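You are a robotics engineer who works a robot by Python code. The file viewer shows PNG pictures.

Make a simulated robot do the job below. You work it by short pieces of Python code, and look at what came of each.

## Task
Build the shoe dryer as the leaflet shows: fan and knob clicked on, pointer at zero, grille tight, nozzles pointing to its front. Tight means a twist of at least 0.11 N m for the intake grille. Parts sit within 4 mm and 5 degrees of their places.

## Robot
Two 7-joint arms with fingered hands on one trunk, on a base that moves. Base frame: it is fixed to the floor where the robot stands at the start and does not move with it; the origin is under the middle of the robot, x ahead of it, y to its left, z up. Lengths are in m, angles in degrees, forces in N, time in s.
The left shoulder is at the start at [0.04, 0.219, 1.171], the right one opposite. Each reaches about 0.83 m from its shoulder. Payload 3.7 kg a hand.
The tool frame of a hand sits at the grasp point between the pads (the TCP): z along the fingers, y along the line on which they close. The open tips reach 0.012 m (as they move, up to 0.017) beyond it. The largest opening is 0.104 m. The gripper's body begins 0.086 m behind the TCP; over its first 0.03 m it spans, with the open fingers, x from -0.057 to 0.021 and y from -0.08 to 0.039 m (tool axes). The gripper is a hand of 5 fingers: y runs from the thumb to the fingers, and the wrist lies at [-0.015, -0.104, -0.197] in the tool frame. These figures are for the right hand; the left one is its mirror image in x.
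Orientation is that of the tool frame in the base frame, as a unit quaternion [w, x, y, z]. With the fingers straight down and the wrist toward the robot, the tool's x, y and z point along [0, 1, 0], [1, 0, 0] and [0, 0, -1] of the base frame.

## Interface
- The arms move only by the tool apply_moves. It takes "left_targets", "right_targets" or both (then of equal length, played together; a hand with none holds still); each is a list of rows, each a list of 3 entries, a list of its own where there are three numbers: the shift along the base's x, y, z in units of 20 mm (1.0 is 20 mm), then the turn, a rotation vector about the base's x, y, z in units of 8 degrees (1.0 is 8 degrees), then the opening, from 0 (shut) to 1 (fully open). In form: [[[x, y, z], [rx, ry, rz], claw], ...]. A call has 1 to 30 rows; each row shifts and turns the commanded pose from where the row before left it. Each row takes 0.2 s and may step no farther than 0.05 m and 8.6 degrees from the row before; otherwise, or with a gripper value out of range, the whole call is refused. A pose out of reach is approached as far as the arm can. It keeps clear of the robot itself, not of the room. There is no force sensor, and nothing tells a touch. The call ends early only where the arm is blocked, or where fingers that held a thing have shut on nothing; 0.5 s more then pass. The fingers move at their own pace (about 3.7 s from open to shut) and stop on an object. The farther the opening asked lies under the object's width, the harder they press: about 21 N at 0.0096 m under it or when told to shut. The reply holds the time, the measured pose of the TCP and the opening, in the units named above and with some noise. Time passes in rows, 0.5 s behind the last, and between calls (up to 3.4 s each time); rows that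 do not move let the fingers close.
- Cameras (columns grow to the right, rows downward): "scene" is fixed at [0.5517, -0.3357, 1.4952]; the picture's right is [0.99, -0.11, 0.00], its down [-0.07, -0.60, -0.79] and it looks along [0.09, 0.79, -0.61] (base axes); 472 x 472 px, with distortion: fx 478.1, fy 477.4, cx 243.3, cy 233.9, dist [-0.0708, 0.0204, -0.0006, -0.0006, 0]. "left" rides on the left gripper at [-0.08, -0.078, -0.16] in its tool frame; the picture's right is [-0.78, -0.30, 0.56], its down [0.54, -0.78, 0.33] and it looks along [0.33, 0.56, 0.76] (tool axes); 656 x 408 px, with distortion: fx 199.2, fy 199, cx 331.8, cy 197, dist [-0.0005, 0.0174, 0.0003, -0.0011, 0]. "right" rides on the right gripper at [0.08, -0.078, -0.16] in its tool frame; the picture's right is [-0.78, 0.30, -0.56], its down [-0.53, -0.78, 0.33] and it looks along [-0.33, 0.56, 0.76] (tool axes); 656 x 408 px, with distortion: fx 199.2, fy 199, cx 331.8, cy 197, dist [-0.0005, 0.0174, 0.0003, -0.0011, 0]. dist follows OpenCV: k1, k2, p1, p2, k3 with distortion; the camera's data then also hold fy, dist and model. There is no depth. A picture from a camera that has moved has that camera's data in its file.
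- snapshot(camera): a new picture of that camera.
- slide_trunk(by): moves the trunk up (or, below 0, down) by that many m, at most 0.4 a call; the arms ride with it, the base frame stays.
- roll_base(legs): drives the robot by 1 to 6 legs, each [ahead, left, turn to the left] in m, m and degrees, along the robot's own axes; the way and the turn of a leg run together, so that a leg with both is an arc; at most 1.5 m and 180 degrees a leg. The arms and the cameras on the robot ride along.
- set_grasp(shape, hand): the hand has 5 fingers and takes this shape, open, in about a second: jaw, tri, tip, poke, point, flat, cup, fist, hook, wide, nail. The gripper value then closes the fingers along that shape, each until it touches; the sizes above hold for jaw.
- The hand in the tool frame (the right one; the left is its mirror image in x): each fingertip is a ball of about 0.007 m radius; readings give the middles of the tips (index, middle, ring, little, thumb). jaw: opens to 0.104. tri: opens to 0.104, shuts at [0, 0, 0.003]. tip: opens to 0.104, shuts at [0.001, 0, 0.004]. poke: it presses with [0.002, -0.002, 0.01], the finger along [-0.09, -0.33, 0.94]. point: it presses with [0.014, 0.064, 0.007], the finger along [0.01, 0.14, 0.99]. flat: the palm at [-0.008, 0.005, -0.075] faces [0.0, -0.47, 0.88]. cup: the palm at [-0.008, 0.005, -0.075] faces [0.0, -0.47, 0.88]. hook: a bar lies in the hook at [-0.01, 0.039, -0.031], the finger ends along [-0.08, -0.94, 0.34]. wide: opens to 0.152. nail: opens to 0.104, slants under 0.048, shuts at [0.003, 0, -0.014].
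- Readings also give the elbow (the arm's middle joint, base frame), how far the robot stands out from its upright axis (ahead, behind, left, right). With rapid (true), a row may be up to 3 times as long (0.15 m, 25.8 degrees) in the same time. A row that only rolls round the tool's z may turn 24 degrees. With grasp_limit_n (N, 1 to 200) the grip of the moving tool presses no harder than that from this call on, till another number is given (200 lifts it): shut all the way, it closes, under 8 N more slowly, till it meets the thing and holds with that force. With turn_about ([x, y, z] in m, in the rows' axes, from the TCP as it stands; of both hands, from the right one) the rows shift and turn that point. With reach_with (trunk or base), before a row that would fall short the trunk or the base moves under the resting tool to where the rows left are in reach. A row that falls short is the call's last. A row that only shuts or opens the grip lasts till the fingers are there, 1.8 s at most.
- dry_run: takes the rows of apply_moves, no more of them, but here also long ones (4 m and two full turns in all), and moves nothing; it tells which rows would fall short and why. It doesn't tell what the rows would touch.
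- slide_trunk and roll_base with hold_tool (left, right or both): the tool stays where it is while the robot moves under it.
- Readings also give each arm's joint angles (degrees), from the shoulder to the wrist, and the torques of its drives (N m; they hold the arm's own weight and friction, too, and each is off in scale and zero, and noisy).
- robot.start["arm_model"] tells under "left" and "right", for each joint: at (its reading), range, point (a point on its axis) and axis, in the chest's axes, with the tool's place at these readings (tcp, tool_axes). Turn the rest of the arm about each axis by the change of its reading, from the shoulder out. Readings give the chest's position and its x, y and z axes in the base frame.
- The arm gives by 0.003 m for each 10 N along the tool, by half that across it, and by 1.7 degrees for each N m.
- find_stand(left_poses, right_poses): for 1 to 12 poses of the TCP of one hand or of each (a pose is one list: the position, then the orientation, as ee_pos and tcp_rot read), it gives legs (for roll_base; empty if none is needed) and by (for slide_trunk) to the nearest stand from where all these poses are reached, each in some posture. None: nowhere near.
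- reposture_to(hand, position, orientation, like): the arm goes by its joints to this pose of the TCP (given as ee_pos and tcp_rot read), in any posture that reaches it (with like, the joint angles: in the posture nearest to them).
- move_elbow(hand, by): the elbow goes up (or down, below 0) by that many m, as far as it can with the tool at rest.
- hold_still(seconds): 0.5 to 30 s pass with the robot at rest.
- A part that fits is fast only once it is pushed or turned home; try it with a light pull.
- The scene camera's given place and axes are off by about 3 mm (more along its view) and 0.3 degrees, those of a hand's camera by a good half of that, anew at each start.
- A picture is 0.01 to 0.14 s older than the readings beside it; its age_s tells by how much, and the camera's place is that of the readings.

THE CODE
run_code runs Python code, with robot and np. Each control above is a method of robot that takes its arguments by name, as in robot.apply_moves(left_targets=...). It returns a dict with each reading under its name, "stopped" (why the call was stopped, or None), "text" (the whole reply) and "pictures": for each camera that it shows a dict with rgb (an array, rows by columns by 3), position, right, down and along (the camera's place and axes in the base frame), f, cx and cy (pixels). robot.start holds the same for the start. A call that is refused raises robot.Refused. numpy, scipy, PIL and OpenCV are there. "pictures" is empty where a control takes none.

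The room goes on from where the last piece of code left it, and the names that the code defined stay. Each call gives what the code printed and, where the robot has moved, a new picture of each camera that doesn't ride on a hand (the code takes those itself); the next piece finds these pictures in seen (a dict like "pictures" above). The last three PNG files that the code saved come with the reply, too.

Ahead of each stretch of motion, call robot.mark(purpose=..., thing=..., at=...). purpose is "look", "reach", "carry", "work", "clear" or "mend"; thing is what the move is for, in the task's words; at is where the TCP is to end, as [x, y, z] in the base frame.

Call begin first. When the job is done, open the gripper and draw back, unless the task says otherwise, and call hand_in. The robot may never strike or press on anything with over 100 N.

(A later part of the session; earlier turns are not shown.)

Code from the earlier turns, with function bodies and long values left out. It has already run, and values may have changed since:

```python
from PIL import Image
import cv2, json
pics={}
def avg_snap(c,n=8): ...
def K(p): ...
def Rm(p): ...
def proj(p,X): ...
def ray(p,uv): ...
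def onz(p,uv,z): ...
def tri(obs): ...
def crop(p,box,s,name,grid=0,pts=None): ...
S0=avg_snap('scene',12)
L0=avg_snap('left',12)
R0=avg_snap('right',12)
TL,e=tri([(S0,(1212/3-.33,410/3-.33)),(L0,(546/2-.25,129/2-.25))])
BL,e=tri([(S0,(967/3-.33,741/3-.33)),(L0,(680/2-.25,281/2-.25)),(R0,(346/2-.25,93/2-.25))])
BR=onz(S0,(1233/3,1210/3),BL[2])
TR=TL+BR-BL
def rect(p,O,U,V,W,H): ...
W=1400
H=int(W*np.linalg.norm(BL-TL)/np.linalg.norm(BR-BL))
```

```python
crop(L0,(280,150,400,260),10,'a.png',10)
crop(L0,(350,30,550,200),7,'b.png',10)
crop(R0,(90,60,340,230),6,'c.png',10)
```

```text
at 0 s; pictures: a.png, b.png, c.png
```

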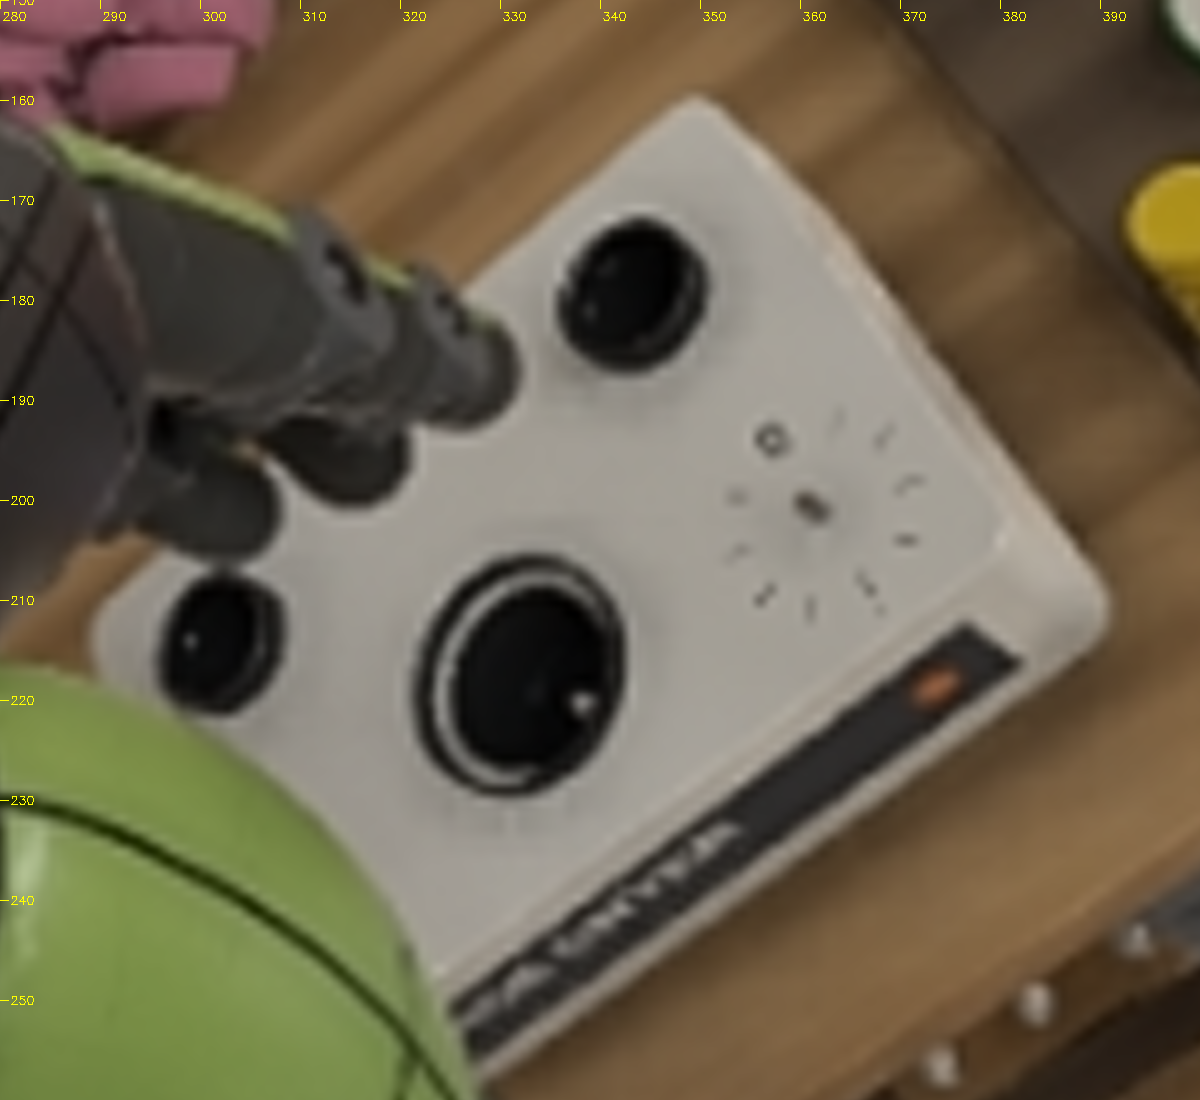

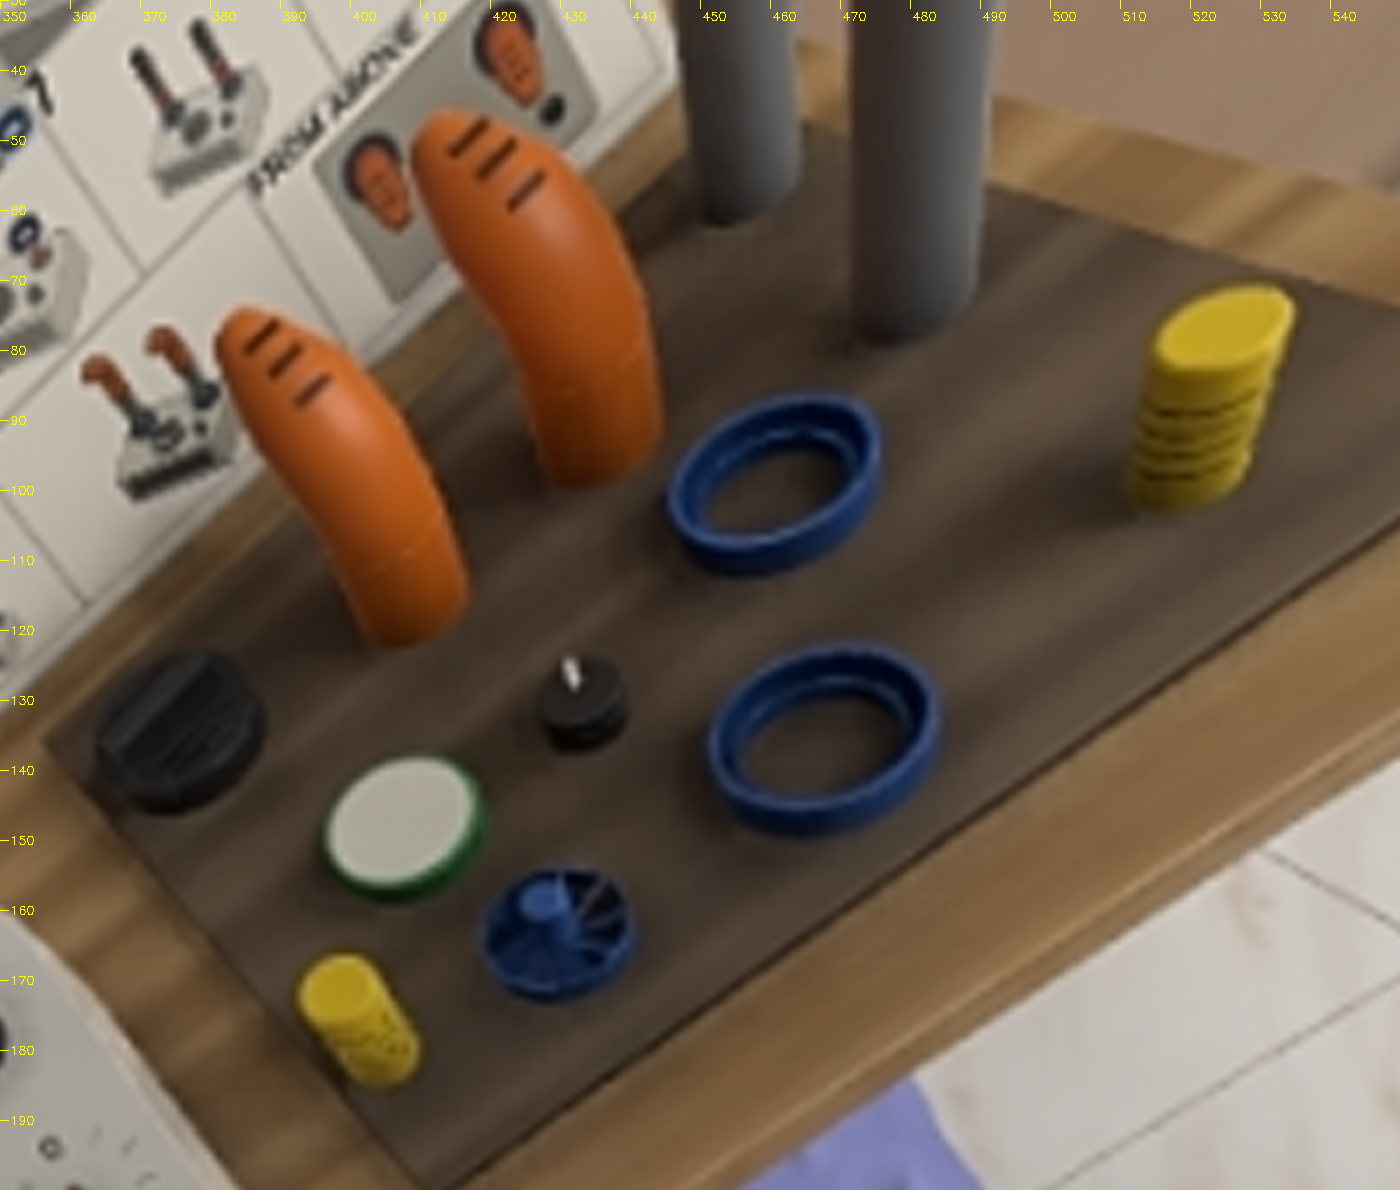

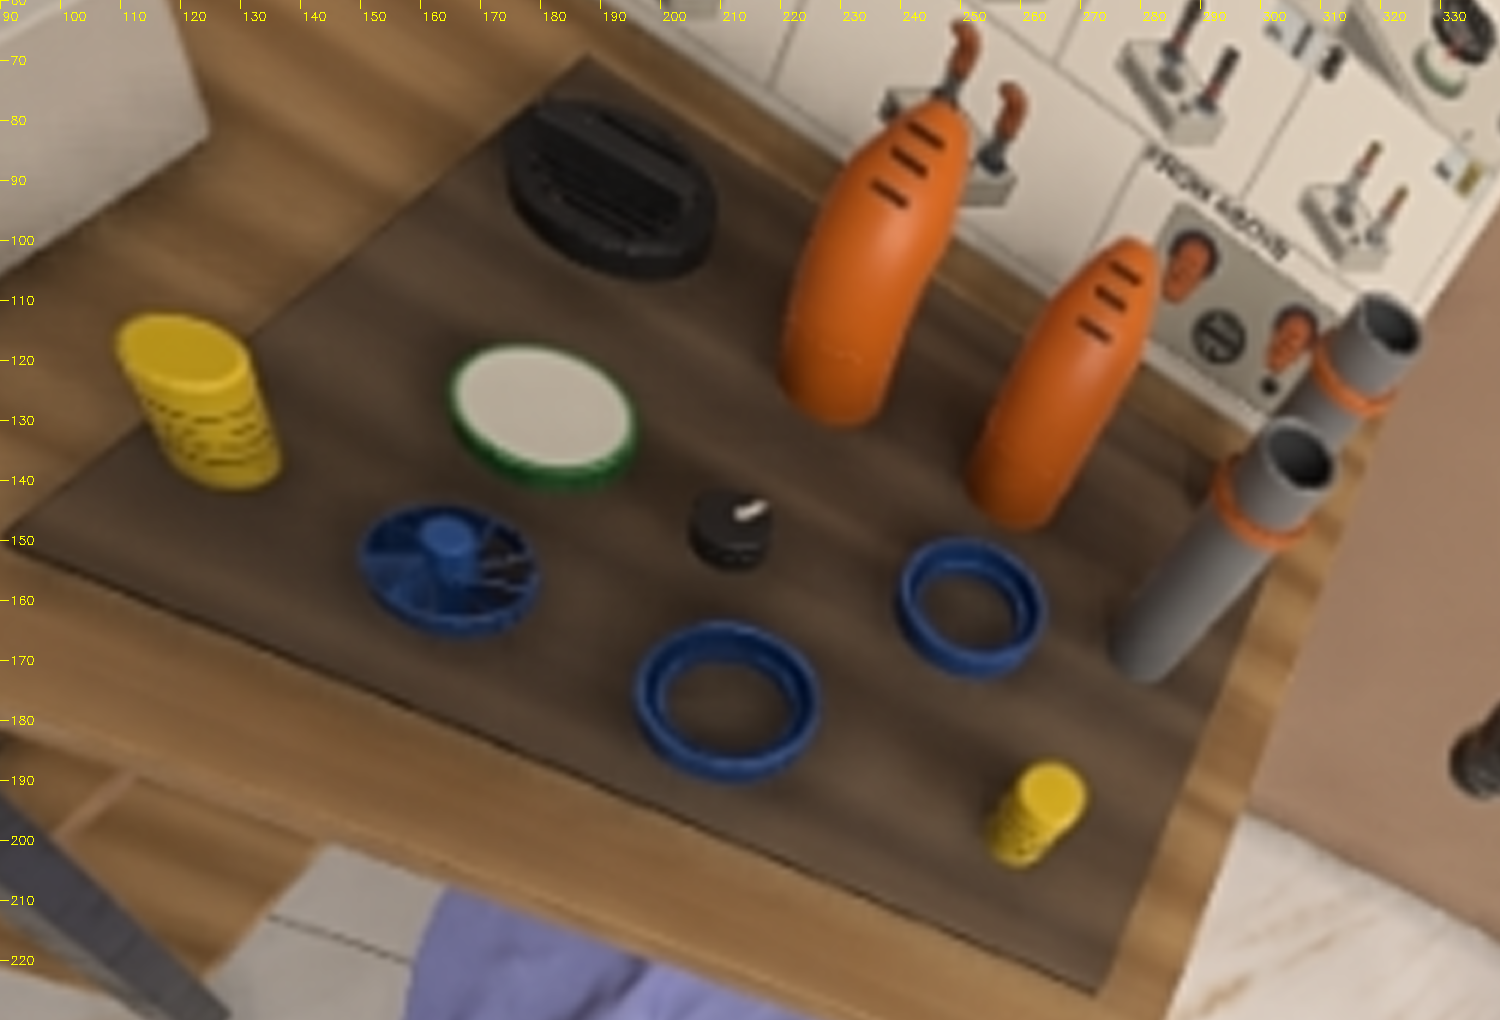

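```python
from scipy.optimize import least_squares
from scipy.spatial.transform import Rotation as Rot
def cc(x0,y0,s,d): return {k:np.array([x0+v[0]/s,y0+v[1]/s]) for k,v in d.items()}
oS={**cc(180,250,9,dict(y1=(206,141),filt=(557,406),fan=(227,433),ptr=(629,637),r1=(294,820),r2=(809,968),y2=(418,1191))),
    **cc(260,250,8,dict(n1a=(357,196),n1b=(417,163),n1c=(477,140),n2a=(488,467),n2b=(552,432),n2c=(618,408),t1=(379,619),t2=(914,588))),
    **cc(155,165,10,dict(sL=(610,173),sR=(734,535),well=(368,400),zero=(463,634)))}
oL={**cc(350,30,7,dict(y1=(341,988),filt=(403,822),fan=(543,899),ptr=(571,672),r1=(826,727),r2=(775,470),y2=(1225,327),n1a=(313,390),n1b=(285,359),n1c=(262,337),n2a=(527,191),n2b=(497,159),n2c=(470,138))),
    **cc(280,150,10,dict(zero=(772,439),well=(517,673),sR=(626,289),sL=(215,641)))}
oR=cc(90,60,6,dict(y1=(183,352),filt=(543,406),fan=(445,536),ptr=(751,510),r1=(728,694),r2=(973,598),y2=(1052,795),n1a=(890,194),n1b=(910,162),n1c=(926,135),n2a=(1095,329),n2b=(1111,298),n2c=(1126,273),t1=(1299,458),t2=(1389,324)))
oR['zero']=np.array([45/2-.25,117.5/2-.25])
CAL={c:np.zeros(6) for c in ['scene','left','right']}
def corr(p,c,cal=None):
    d=(cal or CAL)[c]; R=Rm(p); q=dict(p)
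    q['position']=p['position']+R.T@d[:3]
    R2=Rot.from_rotvec(d[3:]).as_matrix()@R
    q['right'],q['down'],q['along']=R2
    return q
VIEWS=[('scene',S0,oS),('left',L0,oL),('right',R0,oR)]
def bundle(VIEWS,verbose=True):
    names=sorted({k for _,_,o in VIEWS for k in o if sum(k in o2 for _,_,o2 in VIEWS)>1})
    X0=np.array([tri([(p,o[k]) for _,p,o in VIEWS if k in o])[0] for k in names])
    cams=['scene','left','right']
    sig={'scene':np.array([.003,.003,.005,.005,.005,.005]),'left':np.array([.0017,.0017,.0025,.003,.003,.003])};sig['right']=sig['left']
    nv=len(VIEWS)
    def f(x):
        cal={c:x[6*i:6*i+6] for i,c in enumerate(cams)}
        dv=x[18:18+6*nv].reshape(nv,6)
        X=x[18+6*nv:].reshape(-1,3)
        r=[cal[c]/sig[c] for c in cams]
        for j,(c,p,o) in enumerate(VIEWS):
            r.append(dv[j]/np.array([.0003]*3+[.001]*3))
            q=corr(p,c,{c:cal[c]+dv[j]})
            idx=[i for i,k in enumerate(names) if k in o]
            r.append(((proj(q,X[idx])-np.array([o[names[i]] for i in idx]))/0.3).ravel())
        return np.concatenate(r)
    s=least_squares(f,np.r_[np.zeros(18+6*nv),X0.ravel()],loss='soft_l1',f_scale=2,x_scale=0.001)
    cal={c:s.x[6*i:6*i+6] for i,c in enumerate(cams)}
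    X=dict(zip(names,s.x[18+6*nv:].reshape(-1,3)))
    if verbose:
        C=np.sqrt(np.diag(np.linalg.inv(s.jac.T@s.jac)))[18+6*nv:].reshape(-1,3)
        print('rms',np.sqrt(np.mean(s.fun**2)),'max',abs(s.fun).max());print(cal)
        for i,k in enumerate(names): print(k,X[k],'raw',X0[i],'sd',C[i])
    return cal,X
CAL,PT=bundle(VIEWS)
```

```text
rms 0.4778533589942992 max 1.7354861158507144
{'scene': array([-0.0016,  0.0012,  0.001 ,  0.0034, -0.0003, -0.0052]), 'left': array([ 0.0001,  0.0007,  0.0006, -0.    ,  0.0027,  0.0008]), 'right': array([ 0.0011, -0.0008, -0.0001,  0.0004, -0.0003,  0.0007])}
fan [0.5475 0.3181 0.8388] raw [0.5469 0.3179 0.8419] sd [0.0024 0.0018 0.0039]
filt [0.6195 0.3361 0.8212] raw [0.6186 0.3355 0.8245] sd [0.0028 0.002  0.0041]
n1a [0.7276 0.2814 0.9147] raw [0.7267 0.2813 0.9171] sd [0.0033 0.0018 0.0034]
n1b [0.7409 0.2826 0.9219] raw [0.7401 0.2826 0.9243] sd [0.0033 0.0018 0.0033]
n1c [0.7544 0.2842 0.9257] raw [0.7534 0.2842 0.9281] sd [0.0034 0.0018 0.0033]
n2a [0.737  0.1967 0.9144] raw [0.7364 0.1968 0.9167] sd [0.0032 0.0018 0.0033]
n2b [0.7501 0.1982 0.9218] raw [0.7494 0.1984 0.924 ] sd [0.0033 0.0018 0.0033]
n2c [0.7639 0.1995 0.9254] raw [0.7631 0.1997 0.9275] sd [0.0034 0.0018 0.0033]
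ptr [0.6271 0.2625 0.8263] raw [0.6265 0.2625 0.8292] sd [0.0028 0.0018 0.0039]
r1 [0.5547 0.2238 0.8244] raw [0.5541 0.224  0.8272] sd [0.0024 0.0017 0.0038]
r2 [0.6509 0.1766 0.824 ] raw [0.6503 0.1772 0.8266] sd [0.0029 0.0018 0.0039]
sL [0.5929 0.6683 0.8818] raw [0.5919 0.6654 0.8868] sd [0.0033 0.0045 0.0048]
sR [0.6098 0.5126 0.8827] raw [0.6092 0.5111 0.8869] sd [0.003  0.0029 0.0041]
t1 [0.6887 0.1054 0.9767] raw [0.6897 0.1072 0.977 ] sd [0.0028 0.0019 0.0029]
t2 [0.7862 0.1018 0.9758] raw [0.7876 0.1037 0.9765] sd [0.0034 0.002  0.003 ]
well [0.5316 0.5828 0.8776] raw [0.5311 0.5806 0.8822] sd [0.0027 0.0036 0.0045]
y1 [0.5472 0.3861 0.8624] raw [0.5465 0.3853 0.8656] sd [0.0024 0.0021 0.0039]
y2 [0.5709 0.108  0.8619] raw [0.5705 0.1085 0.864 ] sd [0.0023 0.0018 0.0035]
zero [0.5499 0.4956 0.8736] raw [0.5491 0.4946 0.8771] sd [0.0026 0.0028 0.0041]
at 0 s; pictures: none, as the robot has not moved
```

```python
S=corr(S0,'scene');L=corr(L0,'left');R=corr(R0,'right')
def P_(x0,y0,s,x,y): return np.array([x0+x/s,y0+y/s])
# mat corners
print('mat',tri([(S,P_(180,250,9,1203,116)),(L,P_(350,30,7,44,738)),(R,P_(90,60,6,587,53))]))
print('mat',tri([(S,(613/3-.33,1331/3-.33)),(L,(1159/2-.25,168/2-.25)),(R,P_(90,60,6,1099,992))]))
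print('mat',tri([(S,(532/3-.33,852/3-.33)),(L,(826/2-.25,402/2-.25)),(R,P_(90,60,6,3,541))]))
def width(p,a,b,X):
    d=np.dot(X-p['position'],p['along'])
    ra,rb=ray(p,a),ray(p,b)
    return np.arccos(ra@rb)*np.linalg.norm(X-p['position'])
for k,(x0,y0,s,xa,xb,y) in dict(y1=(180,250,9,147,265,141),filt=(180,250,9,427,685,410),fan=(180,250,9,196,259,433),r1=(180,250,9,142,447,820),r2=(180,250,9,651,968,968),y2=(180,250,9,340,496,1191),ptr=(180,250,9,528,660,640),t1=(260,250,8,281,476,619),sR=(155,165,10,640,828,540),sL=(155,165,10,526,695,178),well=(155,165,10,229,508,403)).items():
    print(k,width(S,P_(x0,y0,s,xa,y),P_(x0,y0,s,xb,y),PT[k]))
print('fan dia',width(S,P_(180,250,9,127,505),P_(180,250,9,346,505),PT['fan']-[0,0,.018]))
print('ring in top',width(S,P_(180,250,9,158,820),P_(180,250,9,431,820),PT['r1']),width(S,P_(180,250,9,190,850),P_(180,250,9,400,850),PT['r1']))
print('tube in',width(S,P_(260,250,8,300,619),P_(260,250,8,459,619),PT['t1']))
print('well in',width(S,P_(155,165,10,245,403),P_(155,165,10,490,403),PT['well']),width(S,P_(155,165,10,262,415),P_(155,165,10,477,415),PT['well']))
def top(p,z,x0,x1,y0,y1,res=0.0003,grid=0.02):
    W=int((y1-y0)/res);H=int((x1-x0)/res)
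    im=rect(p,np.array([x1,y1,z]),np.array([0,y0-y1,0]),np.array([x0-x1,0,0]),W,H).copy()
    for y in np.arange(np.ceil(y0/grid)*grid,y1,grid):
        u=int((y1-y)/res);cv2.line(im,(u,0),(u,8),(255,255,0),1);cv2.putText(im,'%.3f'%y,(u+2,20),0,.4,(255,255,0),1)
    for x in np.arange(np.ceil(x0/grid)*grid,x1,grid):
        v=int((x1-x)/res);cv2.line(im,(0,v),(8,v),(255,255,0),1);cv2.putText(im,'%.3f'%x,(10,v+4),0,.4,(255,255,0),1)
    return im
Image.fromarray(np.vstack([top(S,.8736,.46,.68,.42,.74),top(L,.8736,.46,.68,.42,.74)])).save('a.png')
Image.fromarray(top(S,.805,.4,1.1,0,1.2,.001,.1)).save('b.png')
crop(R0,(0,0,130,130),9,'c.png',10)
```

```text
mat (array([0.7886, 0.4328, 0.8056]), [array([-0. , -0.2]), array([-0.2, -0.1]), array([0.2, 0.5])])
mat (array([0.5305, 0.0437, 0.8026]), [array([ 0.5, -0.1]), array([ 0.7, -0.3]), array([-0.3,  0.1])])
mat (array([0.4902, 0.3983, 0.8072]), [array([-0.4,  0.2]), array([-0.2, -0. ]), array([ 0.3, -0.2])])
y1 0.026086019634612077
filt 0.056718460220540126
fan 0.013373652082018345
r1 0.060317567986646316
r2 0.0606803293038683
y2 0.0268747960997054
ptr 0.027205999020783998
t1 0.034331461408779164
sR 0.0411051489989482
sL 0.041254990297069374
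well 0.0638140468963738
fan dia 0.04704559978273789
ring in top 0.05399252334973158 0.04148356921158288
tube in 0.027993345971160304
well in 0.056038145657665635 0.04918794602483734
at 0 s; pictures: a.png, b.png, c.png
```

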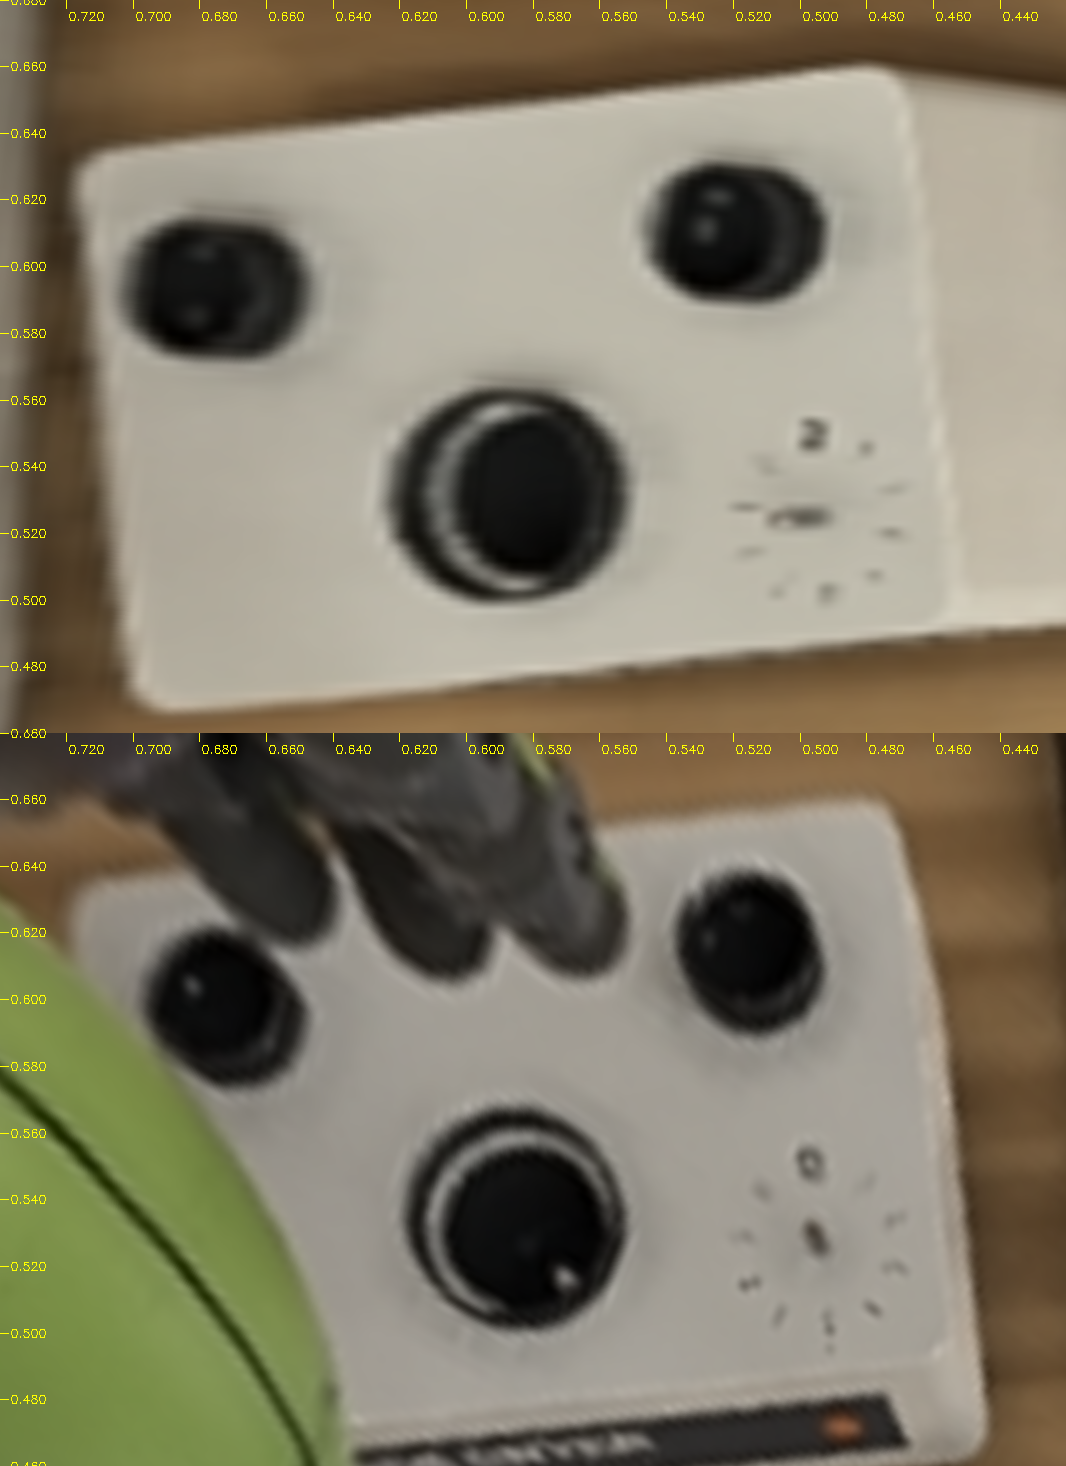

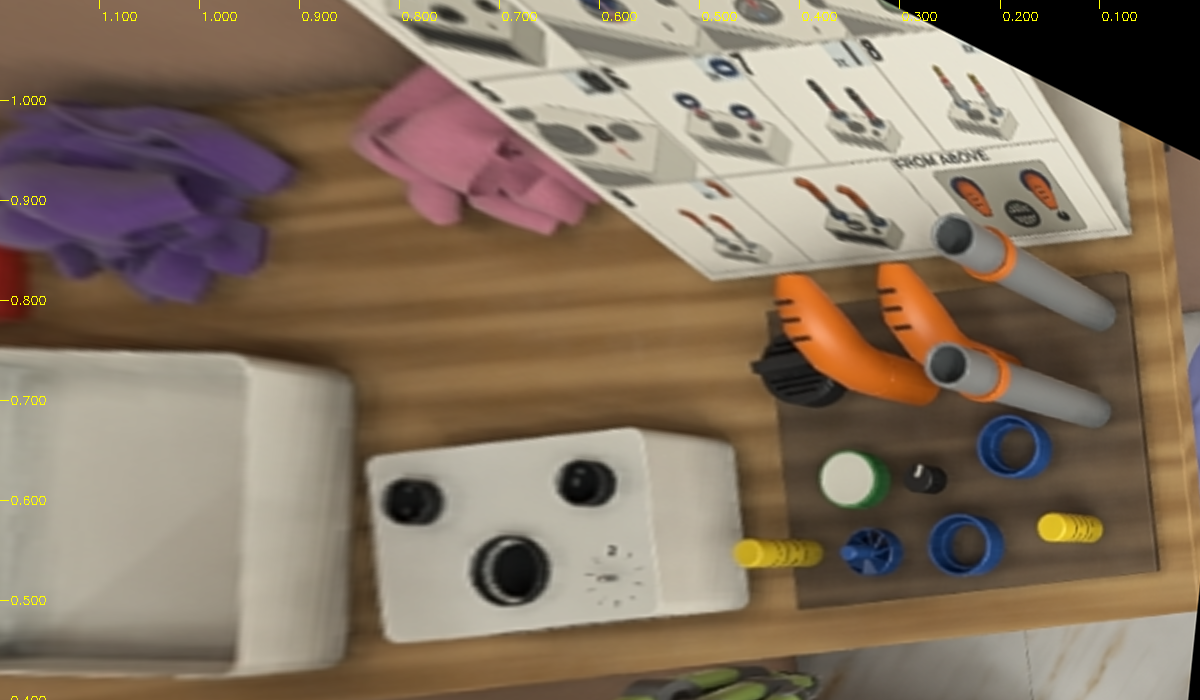

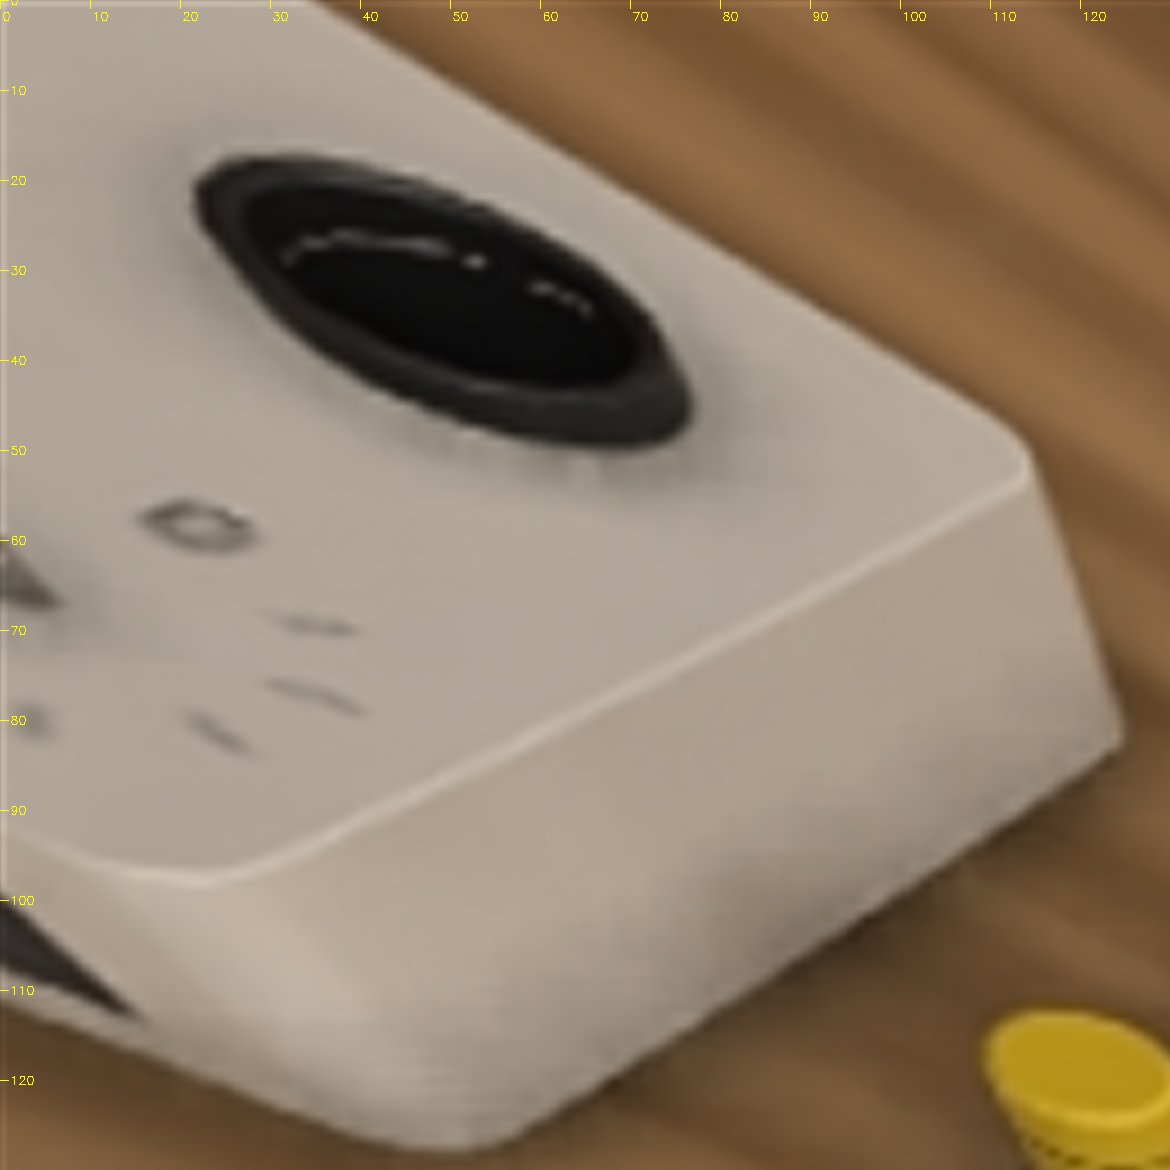

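```python
AM=robot.start['arm_model']
def fk(h,q):
    m=AM[h]; Rr=np.eye(3); t=np.zeros(3); pts=[];axs=[]
    for i in range(7):
        a=np.array(m['axis'][i]);a=a/np.linalg.norm(a);p=np.array(m['point'][i])
        pts.append(Rr@p+t);axs.append(Rr@a)
        Ri=Rot.from_rotvec(a*np.radians(q[i]-m['at'][i])).as_matrix()
        t=t+Rr@(p-Ri@p);Rr=Rr@Ri
    return Rr@np.array(m['tcp'])+t,Rr@np.array(m['tool_axes']).T,np.array(pts),np.array(axs)
RD=np.array([[0,1,0],[1,0,0],[0,0,-1.]])
def ori(yaw=0,pitch=0,roll=0):
    # pitch>0: fingers lean forward (along tool y)
    return Rot.from_euler('z',yaw,degrees=True).as_matrix()@Rot.from_euler('y',-pitch,degrees=True).as_matrix()@Rot.from_euler('x',roll,degrees=True).as_matrix()@RD
def q2R(q): return Rot.from_quat([q[1],q[2],q[3],q[0]]).as_matrix()
def R2q(Rr):
    q=Rot.from_matrix(Rr).as_quat();return [float(q[3]),float(q[0]),float(q[1]),float(q[2])]
def ik(h,p,Rr,q0,w=0.002):
    rg=np.array(AM[h]['range']);mid=rg.mean(1);hw=(rg[:,1]-rg[:,0])/2
    def f(q):
        P,R_,_,_=fk(h,q)
        return np.r_[P-p,0.2*Rot.from_matrix(R_@Rr.T).as_rotvec(),w*((q-mid)/hw)**3]
    s=least_squares(f,np.clip(q0,rg[:,0]+2.1,rg[:,1]-2.1),bounds=(rg[:,0]+2,rg[:,1]-2),x_scale=30,max_nfev=60)
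    return s.x,np.linalg.norm(s.fun[:6])
poses=dict(fan=([.5475,.318,.835],0),well=([.5316,.583,.87],0),grille=([.73,.385,.835],6),well_cw=([.5316,.583,.9],-90),knob=([.62,.265,.82],-20),r2=([.651,.177,.82],0),sL=([.593,.668,.89],0),t2=([.786,.102,.96],-20),t1=([.689,.105,.96],0),tL=([.593,.668,1.07],0),y2=([.571,.108,.85],0),
 n2=([.70,.193,.86],-84),n1=([.69,.278,.86],-84),nL=([.593,.668,1.10],96),nR=([.61,.5126,1.10],96))
for st in [(0.12,0.05),(0.12,0.12),(0.12,0.2)]:
    print(st)
    for k,(p,y) in poses.items():
        q,e=ik('left',np.array(p)-[st[0],st[1],1.17],ori(y),np.array(AM['left']['at']))
        print('  ',k,np.round(q),round(e,4),np.round(fk('left',q)[2][3]+[st[0],st[1],1.17],2))
print(robot.find_stand(left_poses=[list(p)+R2q(ori(y)) for k,(p,y) in poses.items() if k not in('well','r2','t1')])['text'])
```

```text
(0.12, 0.05)
   fan [ 26.  64. -45. 124.  32. -67.  56.] 0.0 [0.24 0.54 1.04]
   well [-14.  61.  24.  96.  67. -63.  -7.] 0.0 [0.14 0.55 1.03]
   grille [ 55.  48. -59.  77.  46. -57.  36.] 0.0 [0.35 0.49 1.05]
   well_cw [  68.   68.  -70.   46.  118.  -99. -112.] 0.0 [0.29 0.55 1.13]
   knob [ 45.  53. -61. 105.  45. -55.  32.] 0.0 [0.31 0.51 1.04]
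   r2 [ 43.  30. -55. 100.  22. -78.  53.] 0.0 [0.36 0.41 0.97]
   sL [ 24.  71. -13.  64.  83. -58. -24.] 0.0 [0.22 0.56 1.08]
   t2 [-64. 145.  50.  94.  72. -23.  58.] 0.1074 [0.41 0.44 1.28]
   t1 [-64. 145.  55. 107.  62. -44.  88.] 0.0684 [0.41 0.43 1.28]
   tL [-29. 105.  27.  63. 116. -59. -22.] 0.0 [0.22 0.57 1.24]
   y2 [-64. 145.  40. 125.  39. -42. 114.] 0.0804 [0.41 0.44 1.28]
   n2 [ 66.  27. -62.  56.  97. -74. -66.] 0.0 [0.43 0.4  1.06]
   n1 [ 65.  36. -60.  55. 101. -78. -74.] 0.0 [0.41 0.44 1.07]
   nL [-39. 128.  23.  64.  89. -85.  93.] 0.0 [0.3  0.51 1.32]
   nR [-40. 136.  32.  82.  93. -95. 115.] 0.0 [0.32 0.48 1.34]
(0.12, 0.12)
   fan [ 36.  53. -56. 125.  26. -78.  63.] 0.0 [0.29 0.58 1.01]
   well [-16.  62.  19. 109.  59. -63.   9.] 0.0 [0.14 0.62 1.03]
   grille [ 58.  43. -65.  81.  41. -61.  47.] 0.0 [0.37 0.54 1.05]
   well_cw [ -62.  114.   30.   68.  153.  -75. -114.] 0.0001 [0.29 0.62 1.22]
   knob [ 41.  41. -55. 106.  36. -66.  34.] 0.0 [0.33 0.53 0.99]
   r2 [ 62.  26. -81.  95.  29. -75.  73.] 0.0 [0.42 0.46 1.03]
   sL [ 14.  75. -13.  82.  79. -53.  -5.] 0.0 [0.2  0.64 1.09]
   t2 [-64. 145.  53.  99.  63. -23.  68.] 0.1495 [0.41 0.51 1.28]
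   t1 [-64. 145.  57. 110.  59. -40.  93.] 0.1146 [0.41 0.5  1.28]
   tL [-17. 103.  20.  82. 105. -57.  -5.] 0.0 [0.2  0.64 1.24]
   y2 [-64. 145.  44. 125.  41. -39. 114.] 0.1265 [0.41 0.51 1.28]
   n2 [ 67.  20. -64.  56.  93. -71. -59.] 0.0 [0.44 0.43 1.06]
   n1 [ 65.  31. -62.  60.  97. -74. -65.] 0.0 [0.42 0.48 1.06]
   nL [-36. 130.  25.  77.  89. -89. 104.] 0.0 [0.3  0.57 1.33]
   nR [-43. 141.  39.  87.  96. -99. 124.] 0.0 [0.34 0.53 1.35]
(0.12, 0.2)
   fan [ 56.  42. -81. 123.  25. -84.  80.] 0.0 [0.37 0.62 1.04]
   well [ -2.  86. -17. 120.  51. -47.  45.] 0.0 [0.18 0.73 1.14]
   grille [ 59.  33. -67.  82.  35. -67.  55.] 0.0 [0.4  0.58 1.04]
   well_cw [ -58.  114.   30.   84.  150.  -63. -103.] 0.0 [0.29 0.7  1.23]
   knob [ 55.  33. -74. 103.  33. -67.  51.] 0.0 [0.39 0.57 1.02]
   r2 [-64. 145.  41. 117.  39. -31. 112.] 0.1691 [0.41 0.59 1.28]
   sL [ 21.  79. -28.  98.  70. -49.  16.] 0.0 [0.2  0.73 1.12]
   t2 [-64. 145.  56. 103.  56. -22.  77.] 0.2029 [0.41 0.58 1.28]
   t1 [-64. 145.  59. 113.  56. -37.  97.] 0.1712 [0.41 0.58 1.28]
   tL [-14. 105.  18.  97.  97. -56.  14.] 0.0 [0.2  0.72 1.25]
   y2 [-64. 145.  48. 126.  42. -36. 115.] 0.1829 [0.41 0.59 1.28]
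   n2 [ 69.  10. -67.  50.  91. -67. -54.] 0.0 [0.46 0.45 1.06]
   n1 [ 66.  23. -64.  60.  93. -70. -57.] 0.0 [0.44 0.52 1.06]
   nL [-37. 134.  29.  87.  93. -94. 116.] 0.0 [0.31 0.64 1.35]
   nR [ -51.  145.   54.   89.   96. -108.  135.] 0.0001 [0.37 0.58 1.33]
legs: [[0.15, 0.15, 0.0], [0.0, 0.0, -15.0]]
by: 0.0
at 0 s; pictures: scene
```

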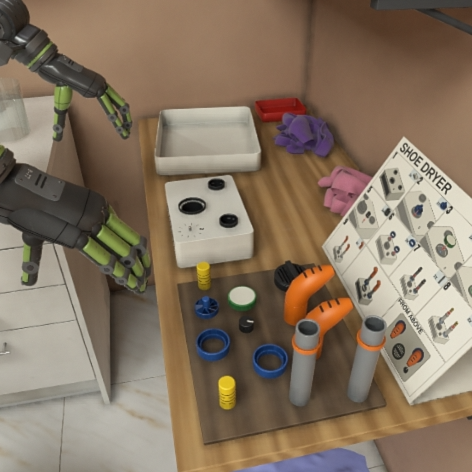

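```python
qA=np.array([50,45,-60,90,45,-60,40.])
for st in [(0.13,0.03,1.17),(0.13,0.08,1.17),(0.13,0.08,1.225)]:
    print(st)
    for k,(p,y) in poses.items():
        q,e=ik('left',np.array(p)-st,ori(y),qA)
        print('  ',k,np.round(q),round(e,4),np.round(fk('left',q)[2][3]+st,2))
    for tgt in ['nL','nR']:
        q=qA
        for t in np.linspace(0,1,10):
            p=np.array([.69,.278,1.0])*(1-t)+t*(np.array(poses[tgt][0])+[0,0,.04])
            q,e=ik('left',p-st,ori(-84+180*t),q)
            print('     ',tgt,round(t,2),np.round(q),round(e,4),np.round(fk('left',q)[2][3]+st,2))
```

```text
(0.13, 0.03, 1.17)
   fan [ 34.  71. -56. 125.  33. -60.  60.] 0.0 [0.24 0.54 1.08]
   well [-15.  59.  28.  93.  68. -65. -12.] 0.0 [0.15 0.52 1.02]
   grille [ 54.  51. -59.  79.  48. -55.  35.] 0.0 [0.35 0.48 1.05]
   well_cw [  69.   68.  -71.   41.  118. -101. -116.] 0.0 [0.3  0.53 1.13]
   knob [ 43.  57. -59. 107.  47. -54.  30.] 0.0 [0.3  0.5  1.04]
   r2 [ 56.  40. -75. 103.  30. -71.  66.] 0.0 [0.38 0.44 1.03]
   sL [ 23.  70. -10.  60.  84. -60. -29.] 0.0 [0.23 0.54 1.08]
   t2 [ 80.  20. -74.  66.  61. -63.  26.] 0.0 [0.47 0.34 1.13]
   t1 [ 88.  29. -90.  97.  53. -76.  72.] 0.0 [0.46 0.38 1.16]
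   tL [ 78.  79. -52.  59.  89. -77. -23.] 0.0 [0.24 0.56 1.17]
   y2 [ 68.  35. -91. 119.  31. -84.  87.] 0.0 [0.42 0.41 1.07]
   n2 [ 65.  31. -62.  59.  98. -74. -66.] 0.0 [0.43 0.4  1.06]
   n1 [ 64.  39. -60.  57. 102. -78. -75.] 0.0 [0.4  0.43 1.07]
   nL [ 112.   66.  -99.   63.   55. -103.   84.] 0.0 [0.31 0.53 1.22]
   nR [ 124.   57. -118.   83.   74. -110.  111.] 0.0 [0.33 0.5  1.27]
      nL 0.0 [ 82.  43. -69.  62. 111. -85. -65.] 0.0 [0.41 0.45 1.15]
      nL 0.11 [ 80.  54. -65.  74. 106. -78. -46.] 0.0 [0.37 0.49 1.14]
      nL 0.22 [ 80.  63. -64.  83.  99. -72. -26.] 0.0 [0.33 0.52 1.15]
      nL 0.33 [ 82.  70. -66.  90.  90. -70.  -5.] 0.0 [0.3  0.54 1.16]
      nL 0.44 [ 86.  74. -69.  94.  81. -72.  15.] 0.0 [0.27 0.55 1.17]
      nL 0.56 [ 92.  76. -73.  94.  72. -78.  33.] 0.0 [0.26 0.55 1.18]
      nL 0.67 [ 99.  76. -79.  92.  65. -86.  49.] 0.0 [0.26 0.55 1.19]
      nL 0.78 [107.  74. -87.  86.  59. -94.  62.] 0.0 [0.27 0.55 1.2 ]
      nL 0.89 [ 114.   70.  -94.   75.   56. -101.   72.] 0.0 [0.29 0.54 1.22]
      nL 1.0 [ 117.   63. -101.   59.   55. -105.   80.] 0.0 [0.31 0.52 1.24]
      nR 0.0 [ 82.  43. -69.  62. 111. -85. -65.] 0.0 [0.41 0.45 1.15]
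      nR 0.11 [ 80.  52. -66.  75. 105. -77. -43.] 0.0 [0.38 0.49 1.14]
      nR 0.22 [ 80.  60. -66.  86.  96. -71. -20.] 0.0 [0.34 0.51 1.15]
      nR 0.33 [ 84.  66. -69.  94.  86. -69.   4.] 0.0 [0.32 0.53 1.16]
      nR 0.44 [ 90.  69. -74. 100.  76. -73.  28.] 0.0 [0.3  0.54 1.18]
      nR 0.56 [ 98.  69. -81. 102.  69. -81.  49.] 0.0 [0.3  0.54 1.19]
      nR 0.67 [108.  68. -90. 102.  66. -91.  67.] 0.0 [0.3  0.53 1.21]
      nR 0.78 [ 117.   64. -101.   97.   66.  -99.   82.] 0.0 [0.31 0.52 1.24]
      nR 0.89 [ 125.   60. -111.   90.   70. -107.   96.] 0.0 [0.32 0.51 1.27]
      nR 1.0 [ 130.   54. -120.   80.   76. -112.  108.] 0.0 [0.33 0.49 1.29]
(0.13, 0.08, 1.17)
   fan [ 42.  64. -65. 127.  29. -69.  67.] 0.0 [0.28 0.57 1.06]
   well [ 13. 100. -43. 103.  82. -23.  17.] 0.0 [0.17 0.61 1.21]
   grille [ 56.  48. -63.  82.  44. -59.  43.] 0.0 [0.36 0.52 1.05]
   well_cw [  62.   73.  -65.   60.  120.  -94. -105.] 0.0 [0.27 0.59 1.13]
   knob [ 47.  51. -64. 108.  41. -58.  38.] 0.0 [0.33 0.53 1.03]
   r2 [ 59.  33. -79. 100.  29. -74.  71.] 0.0 [0.41 0.45 1.03]
   sL [ 12.  74.  -7.  75.  83. -55. -15.] 0.0 [0.21 0.6  1.09]
   t2 [ 82.  13. -76.  62.  60. -63.  30.] 0.0 [0.48 0.35 1.13]
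   t1 [ 89.  21. -92.  92.  54. -77.  76.] 0.0 [0.47 0.39 1.17]
   tL [ 78.  84. -57.  74.  90. -73. -11.] 0.0 [0.22 0.61 1.17]
   y2 [ 72.  25. -95. 114.  33. -86.  93.] 0.0 [0.45 0.41 1.08]
   n2 [ 65.  26. -63.  60.  95. -72. -60.] 0.0 [0.44 0.42 1.06]
   n1 [ 64.  36. -61.  62. 100. -75. -68.] 0.0 [0.41 0.47 1.06]
   nL [ 117.   66. -105.   73.   60. -107.   93.] 0.0 [0.3  0.58 1.23]
   nR [ 127.   52. -122.   88.   81. -110.  120.] 0.0 [0.34 0.53 1.29]
      nL 0.0 [ 82.  39. -69.  66. 109. -82. -59.] 0.0 [0.42 0.48 1.14]
      nL 0.11 [ 80.  50. -66.  79. 103. -75. -38.] 0.0 [0.38 0.53 1.14]
      nL 0.22 [ 81.  60. -66.  89.  95. -70. -17.] 0.0 [0.34 0.56 1.15]
      nL 0.33 [ 84.  67. -69.  96.  86. -69.   5.] 0.0 [0.31 0.58 1.16]
      nL 0.44 [ 89.  71. -72. 100.  77. -73.  25.] 0.0 [0.29 0.59 1.18]
      nL 0.56 [ 96.  74. -77. 101.  70. -80.  43.] 0.0 [0.28 0.6  1.19]
      nL 0.67 [103.  74. -84.  99.  65. -89.  58.] 0.0 [0.27 0.59 1.2 ]
      nL 0.78 [111.  72. -92.  93.  62. -97.  70.] 0.0 [0.28 0.59 1.21]
      nL 0.89 [ 118.   68. -100.   84.   60. -105.   81.] 0.0 [0.29 0.58 1.23]
      nL 1.0 [ 123.   63. -108.   69.   61. -110.   89.] 0.0 [0.31 0.57 1.25]
      nR 0.0 [ 82.  39. -69.  66. 109. -82. -59.] 0.0 [0.42 0.48 1.14]
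      nR 0.11 [ 80.  49. -66.  80. 102. -74. -36.] 0.0 [0.39 0.52 1.14]
      nR 0.22 [ 82.  56. -68.  91.  93. -69. -12.] 0.0 [0.36 0.55 1.15]
      nR 0.33 [ 87.  62. -72.  99.  82. -69.  13.] 0.0 [0.34 0.57 1.17]
      nR 0.44 [ 93.  64. -78. 104.  74. -74.  37.] 0.0 [0.32 0.57 1.19]
      nR 0.56 [102.  64. -86. 106.  68. -83.  57.] 0.0 [0.32 0.57 1.21]
      nR 0.67 [112.  62. -96. 105.  67. -92.  75.] 0.0 [0.32 0.57 1.23]
      nR 0.78 [ 121.   59. -106.  101.   70. -101.   91.] 0.0 [0.33 0.56 1.26]
      nR 0.89 [ 128.   54. -115.   94.   76. -107.  104.] 0.0 [0.33 0.54 1.29]
      nR 1.0 [ 132.   49. -124.   84.   83. -112.  116.] 0.0 [0.34 0.53 1.31]
(0.13, 0.08, 1.225)
   fan [ 29.  59. -58. 121.  21. -64.  64.] 0.0 [0.26 0.56 1.08]
   well [ 16.  92. -49.  99.  73. -21.  20.] 0.0 [0.18 0.61 1.23]
   grille [ 48.  43. -57.  76.  38. -54.  41.] 0.0 [0.36 0.5  1.07]
   well_cw [  51.   69.  -57.   55.  116.  -91. -109.] 0.0 [0.28 0.59 1.15]
   knob [ 37.  47. -58. 102.  35. -54.  34.] 0.0 [0.31 0.52 1.05]
   r2 [ 47.  29. -71.  94.  20. -71.  65.] 0.0 [0.38 0.44 1.04]
   sL [ 11.  67.  -6.  71.  78. -52. -20.] 0.0 [0.21 0.59 1.11]
   t2 [ 75.  12. -74.  60.  54. -60.  29.] 0.0 [0.47 0.35 1.15]
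   t1 [ 80.  20. -89.  91.  45. -77.  75.] 0.0 [0.47 0.39 1.17]
   tL [ 46.  85. -33.  77.  90. -65. -11.] 0.0 [0.21 0.61 1.21]
   y2 [ 55.  25. -86. 109.  20. -86.  84.] 0.0 [0.41 0.41 1.06]
   n2 [ 60.  23. -60.  54.  92. -69. -67.] 0.0 [0.43 0.4  1.08]
   n1 [ 58.  32. -58.  55.  96. -73. -74.] 0.0 [0.41 0.45 1.09]
   nL [ 107.   68. -101.   77.   58. -104.   98.] 0.0 [0.3  0.58 1.26]
   nR [ 119.   54. -119.   91.   76. -108.  124.] 0.0 [0.35 0.54 1.31]
      nL 0.0 [ 74.  39. -66.  66. 106. -79. -62.] 0.0 [0.42 0.48 1.16]
      nL 0.11 [ 71.  50. -62.  80.  99. -71. -40.] 0.0 [0.38 0.53 1.17]
      nL 0.22 [ 70.  59. -62.  90.  91. -66. -18.] 0.0 [0.34 0.56 1.18]
      nL 0.33 [ 72.  67. -64.  97.  82. -64.   4.] 0.0 [0.3  0.58 1.19]
      nL 0.44 [ 76.  72. -67. 102.  72. -67.  26.] 0.0 [0.28 0.59 1.21]
      nL 0.56 [ 83.  75. -72. 103.  65. -74.  45.] 0.0 [0.27 0.6  1.22]
      nL 0.67 [ 91.  76. -79. 102.  60. -83.  61.] 0.0 [0.27 0.6  1.23]
      nL 0.78 [100.  74. -87.  97.  58. -93.  74.] 0.0 [0.27 0.6  1.25]
      nL 0.89 [ 108.   71.  -96.   88.   58. -101.   85.] 0.0 [0.28 0.59 1.26]
      nL 1.0 [ 114.   67. -104.   75.   59. -106.   94.] 0.0 [0.3  0.58 1.28]
      nR 0.0 [ 74.  39. -66.  66. 106. -79. -62.] 0.0 [0.42 0.48 1.16]
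      nR 0.11 [ 72.  48. -63.  80.  98. -71. -38.] 0.0 [0.38 0.52 1.16]
      nR 0.22 [ 72.  56. -64.  92.  88. -65. -13.] 0.0 [0.35 0.55 1.18]
      nR 0.33 [ 76.  62. -68. 100.  77. -64.  14.] 0.0 [0.33 0.57 1.19]
      nR 0.44 [ 82.  65. -74. 106.  67. -70.  39.] 0.0 [0.32 0.58 1.21]
      nR 0.56 [ 91.  66. -82. 109.  62. -79.  60.] 0.0 [0.32 0.58 1.23]
      nR 0.67 [102.  64. -92. 108.  61. -89.  79.] 0.0 [0.32 0.57 1.26]
      nR 0.78 [ 112.   61. -103.  104.   65.  -98.   95.] 0.0 [0.33 0.56 1.29]
      nR 0.89 [ 120.   57. -113.   98.   71. -104.  109.] 0.0 [0.34 0.55 1.31]
      nR 1.0 [ 125.   53. -121.   89.   80. -110.  121.] 0.0 [0.34 0.54 1.34]
at 0 s; pictures: none, as the robot has not moved
```

```python
print([robot.snapshot(camera='left')['pictures']['left']['position'] for i in range(4)])
robot.mark(purpose='reach',thing='fan',at=[0.5475,0.318,0.834])
r=robot.roll_base(legs=[[0.13,0.05,0]])
print(r['text'])
L1=avg_snap('left',8);R1=avg_snap('right',8)
crop(L1,(0,0,656,408),2,'a.png',50);crop(R1,(0,0,656,408),2,'b.png',50)
```

```text
[array([0.2882, 0.3833, 1.2835]), array([0.2882, 0.3833, 1.2835]), array([0.2882, 0.3833, 1.2835]), array([0.2882, 0.3833, 1.2835])]
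time_s: 2.0
left_ee_pos: [0.4996, 0.513, 1.122]
left_tcp_rot: [-0.001, 0.709, 0.706, -0.002]
left_gripper_width: 0.1037
left_shape: jaw
left_fingertips: [[-0.0059, 0.0586, 0.0023], [0.0106, 0.0591, 0.0033], [0.0281, 0.0602, 0.0], [0.0432, 0.0565, -0.0192], [0.0, -0.0587, 0.0017]]
left_joint angles: [-12.9, 80.6, 52.5, 113.1, 85.3, -94.4, 15.6]
left_joint torques: [4.89, 11.64, 5.55, -0.75, -0.15, 0.49, 0.16]
left_elbow: [0.1781, 0.5826, 1.135]
right_ee_pos: [0.5545, 0.1075, 1.149]
right_tcp_rot: [-0.001, 0.708, 0.706, -0.002]
right_gripper_width: 0.1039
right_shape: jaw
right_fingertips: [[0.0061, 0.0576, 0.0028], [-0.0099, 0.0597, 0.004], [-0.0277, 0.0592, 0.0], [-0.0441, 0.0575, -0.019], [0.0002, -0.0593, 0.002]]
right_joint angles: [112.6, 8.7, -79.4, 101.1, -102.6, 100.7, -90.1]
right_joint torques: [9.82, 1.62, 7.36, -0.53, -0.84, 0.15, -0.02]
right_elbow: [0.4631, -0.1986, 1.2944]
trunk travel left (down, up): [-0.407, 0.064]
robot x, y, heading: [0.1325, 0.0506, -0.0]
stands out: [0.499, 0.339, 0.6, 0.301]
chest position: [0.1343, 0.0529, 1.1692]
chest axes: [[1.0, -0.0015, -0.0019], [0.0015, 1.0, -0.0025], [0.0019, 0.0025, 1.0]]
at 2 s; pictures: scene, a.png, b.png
```

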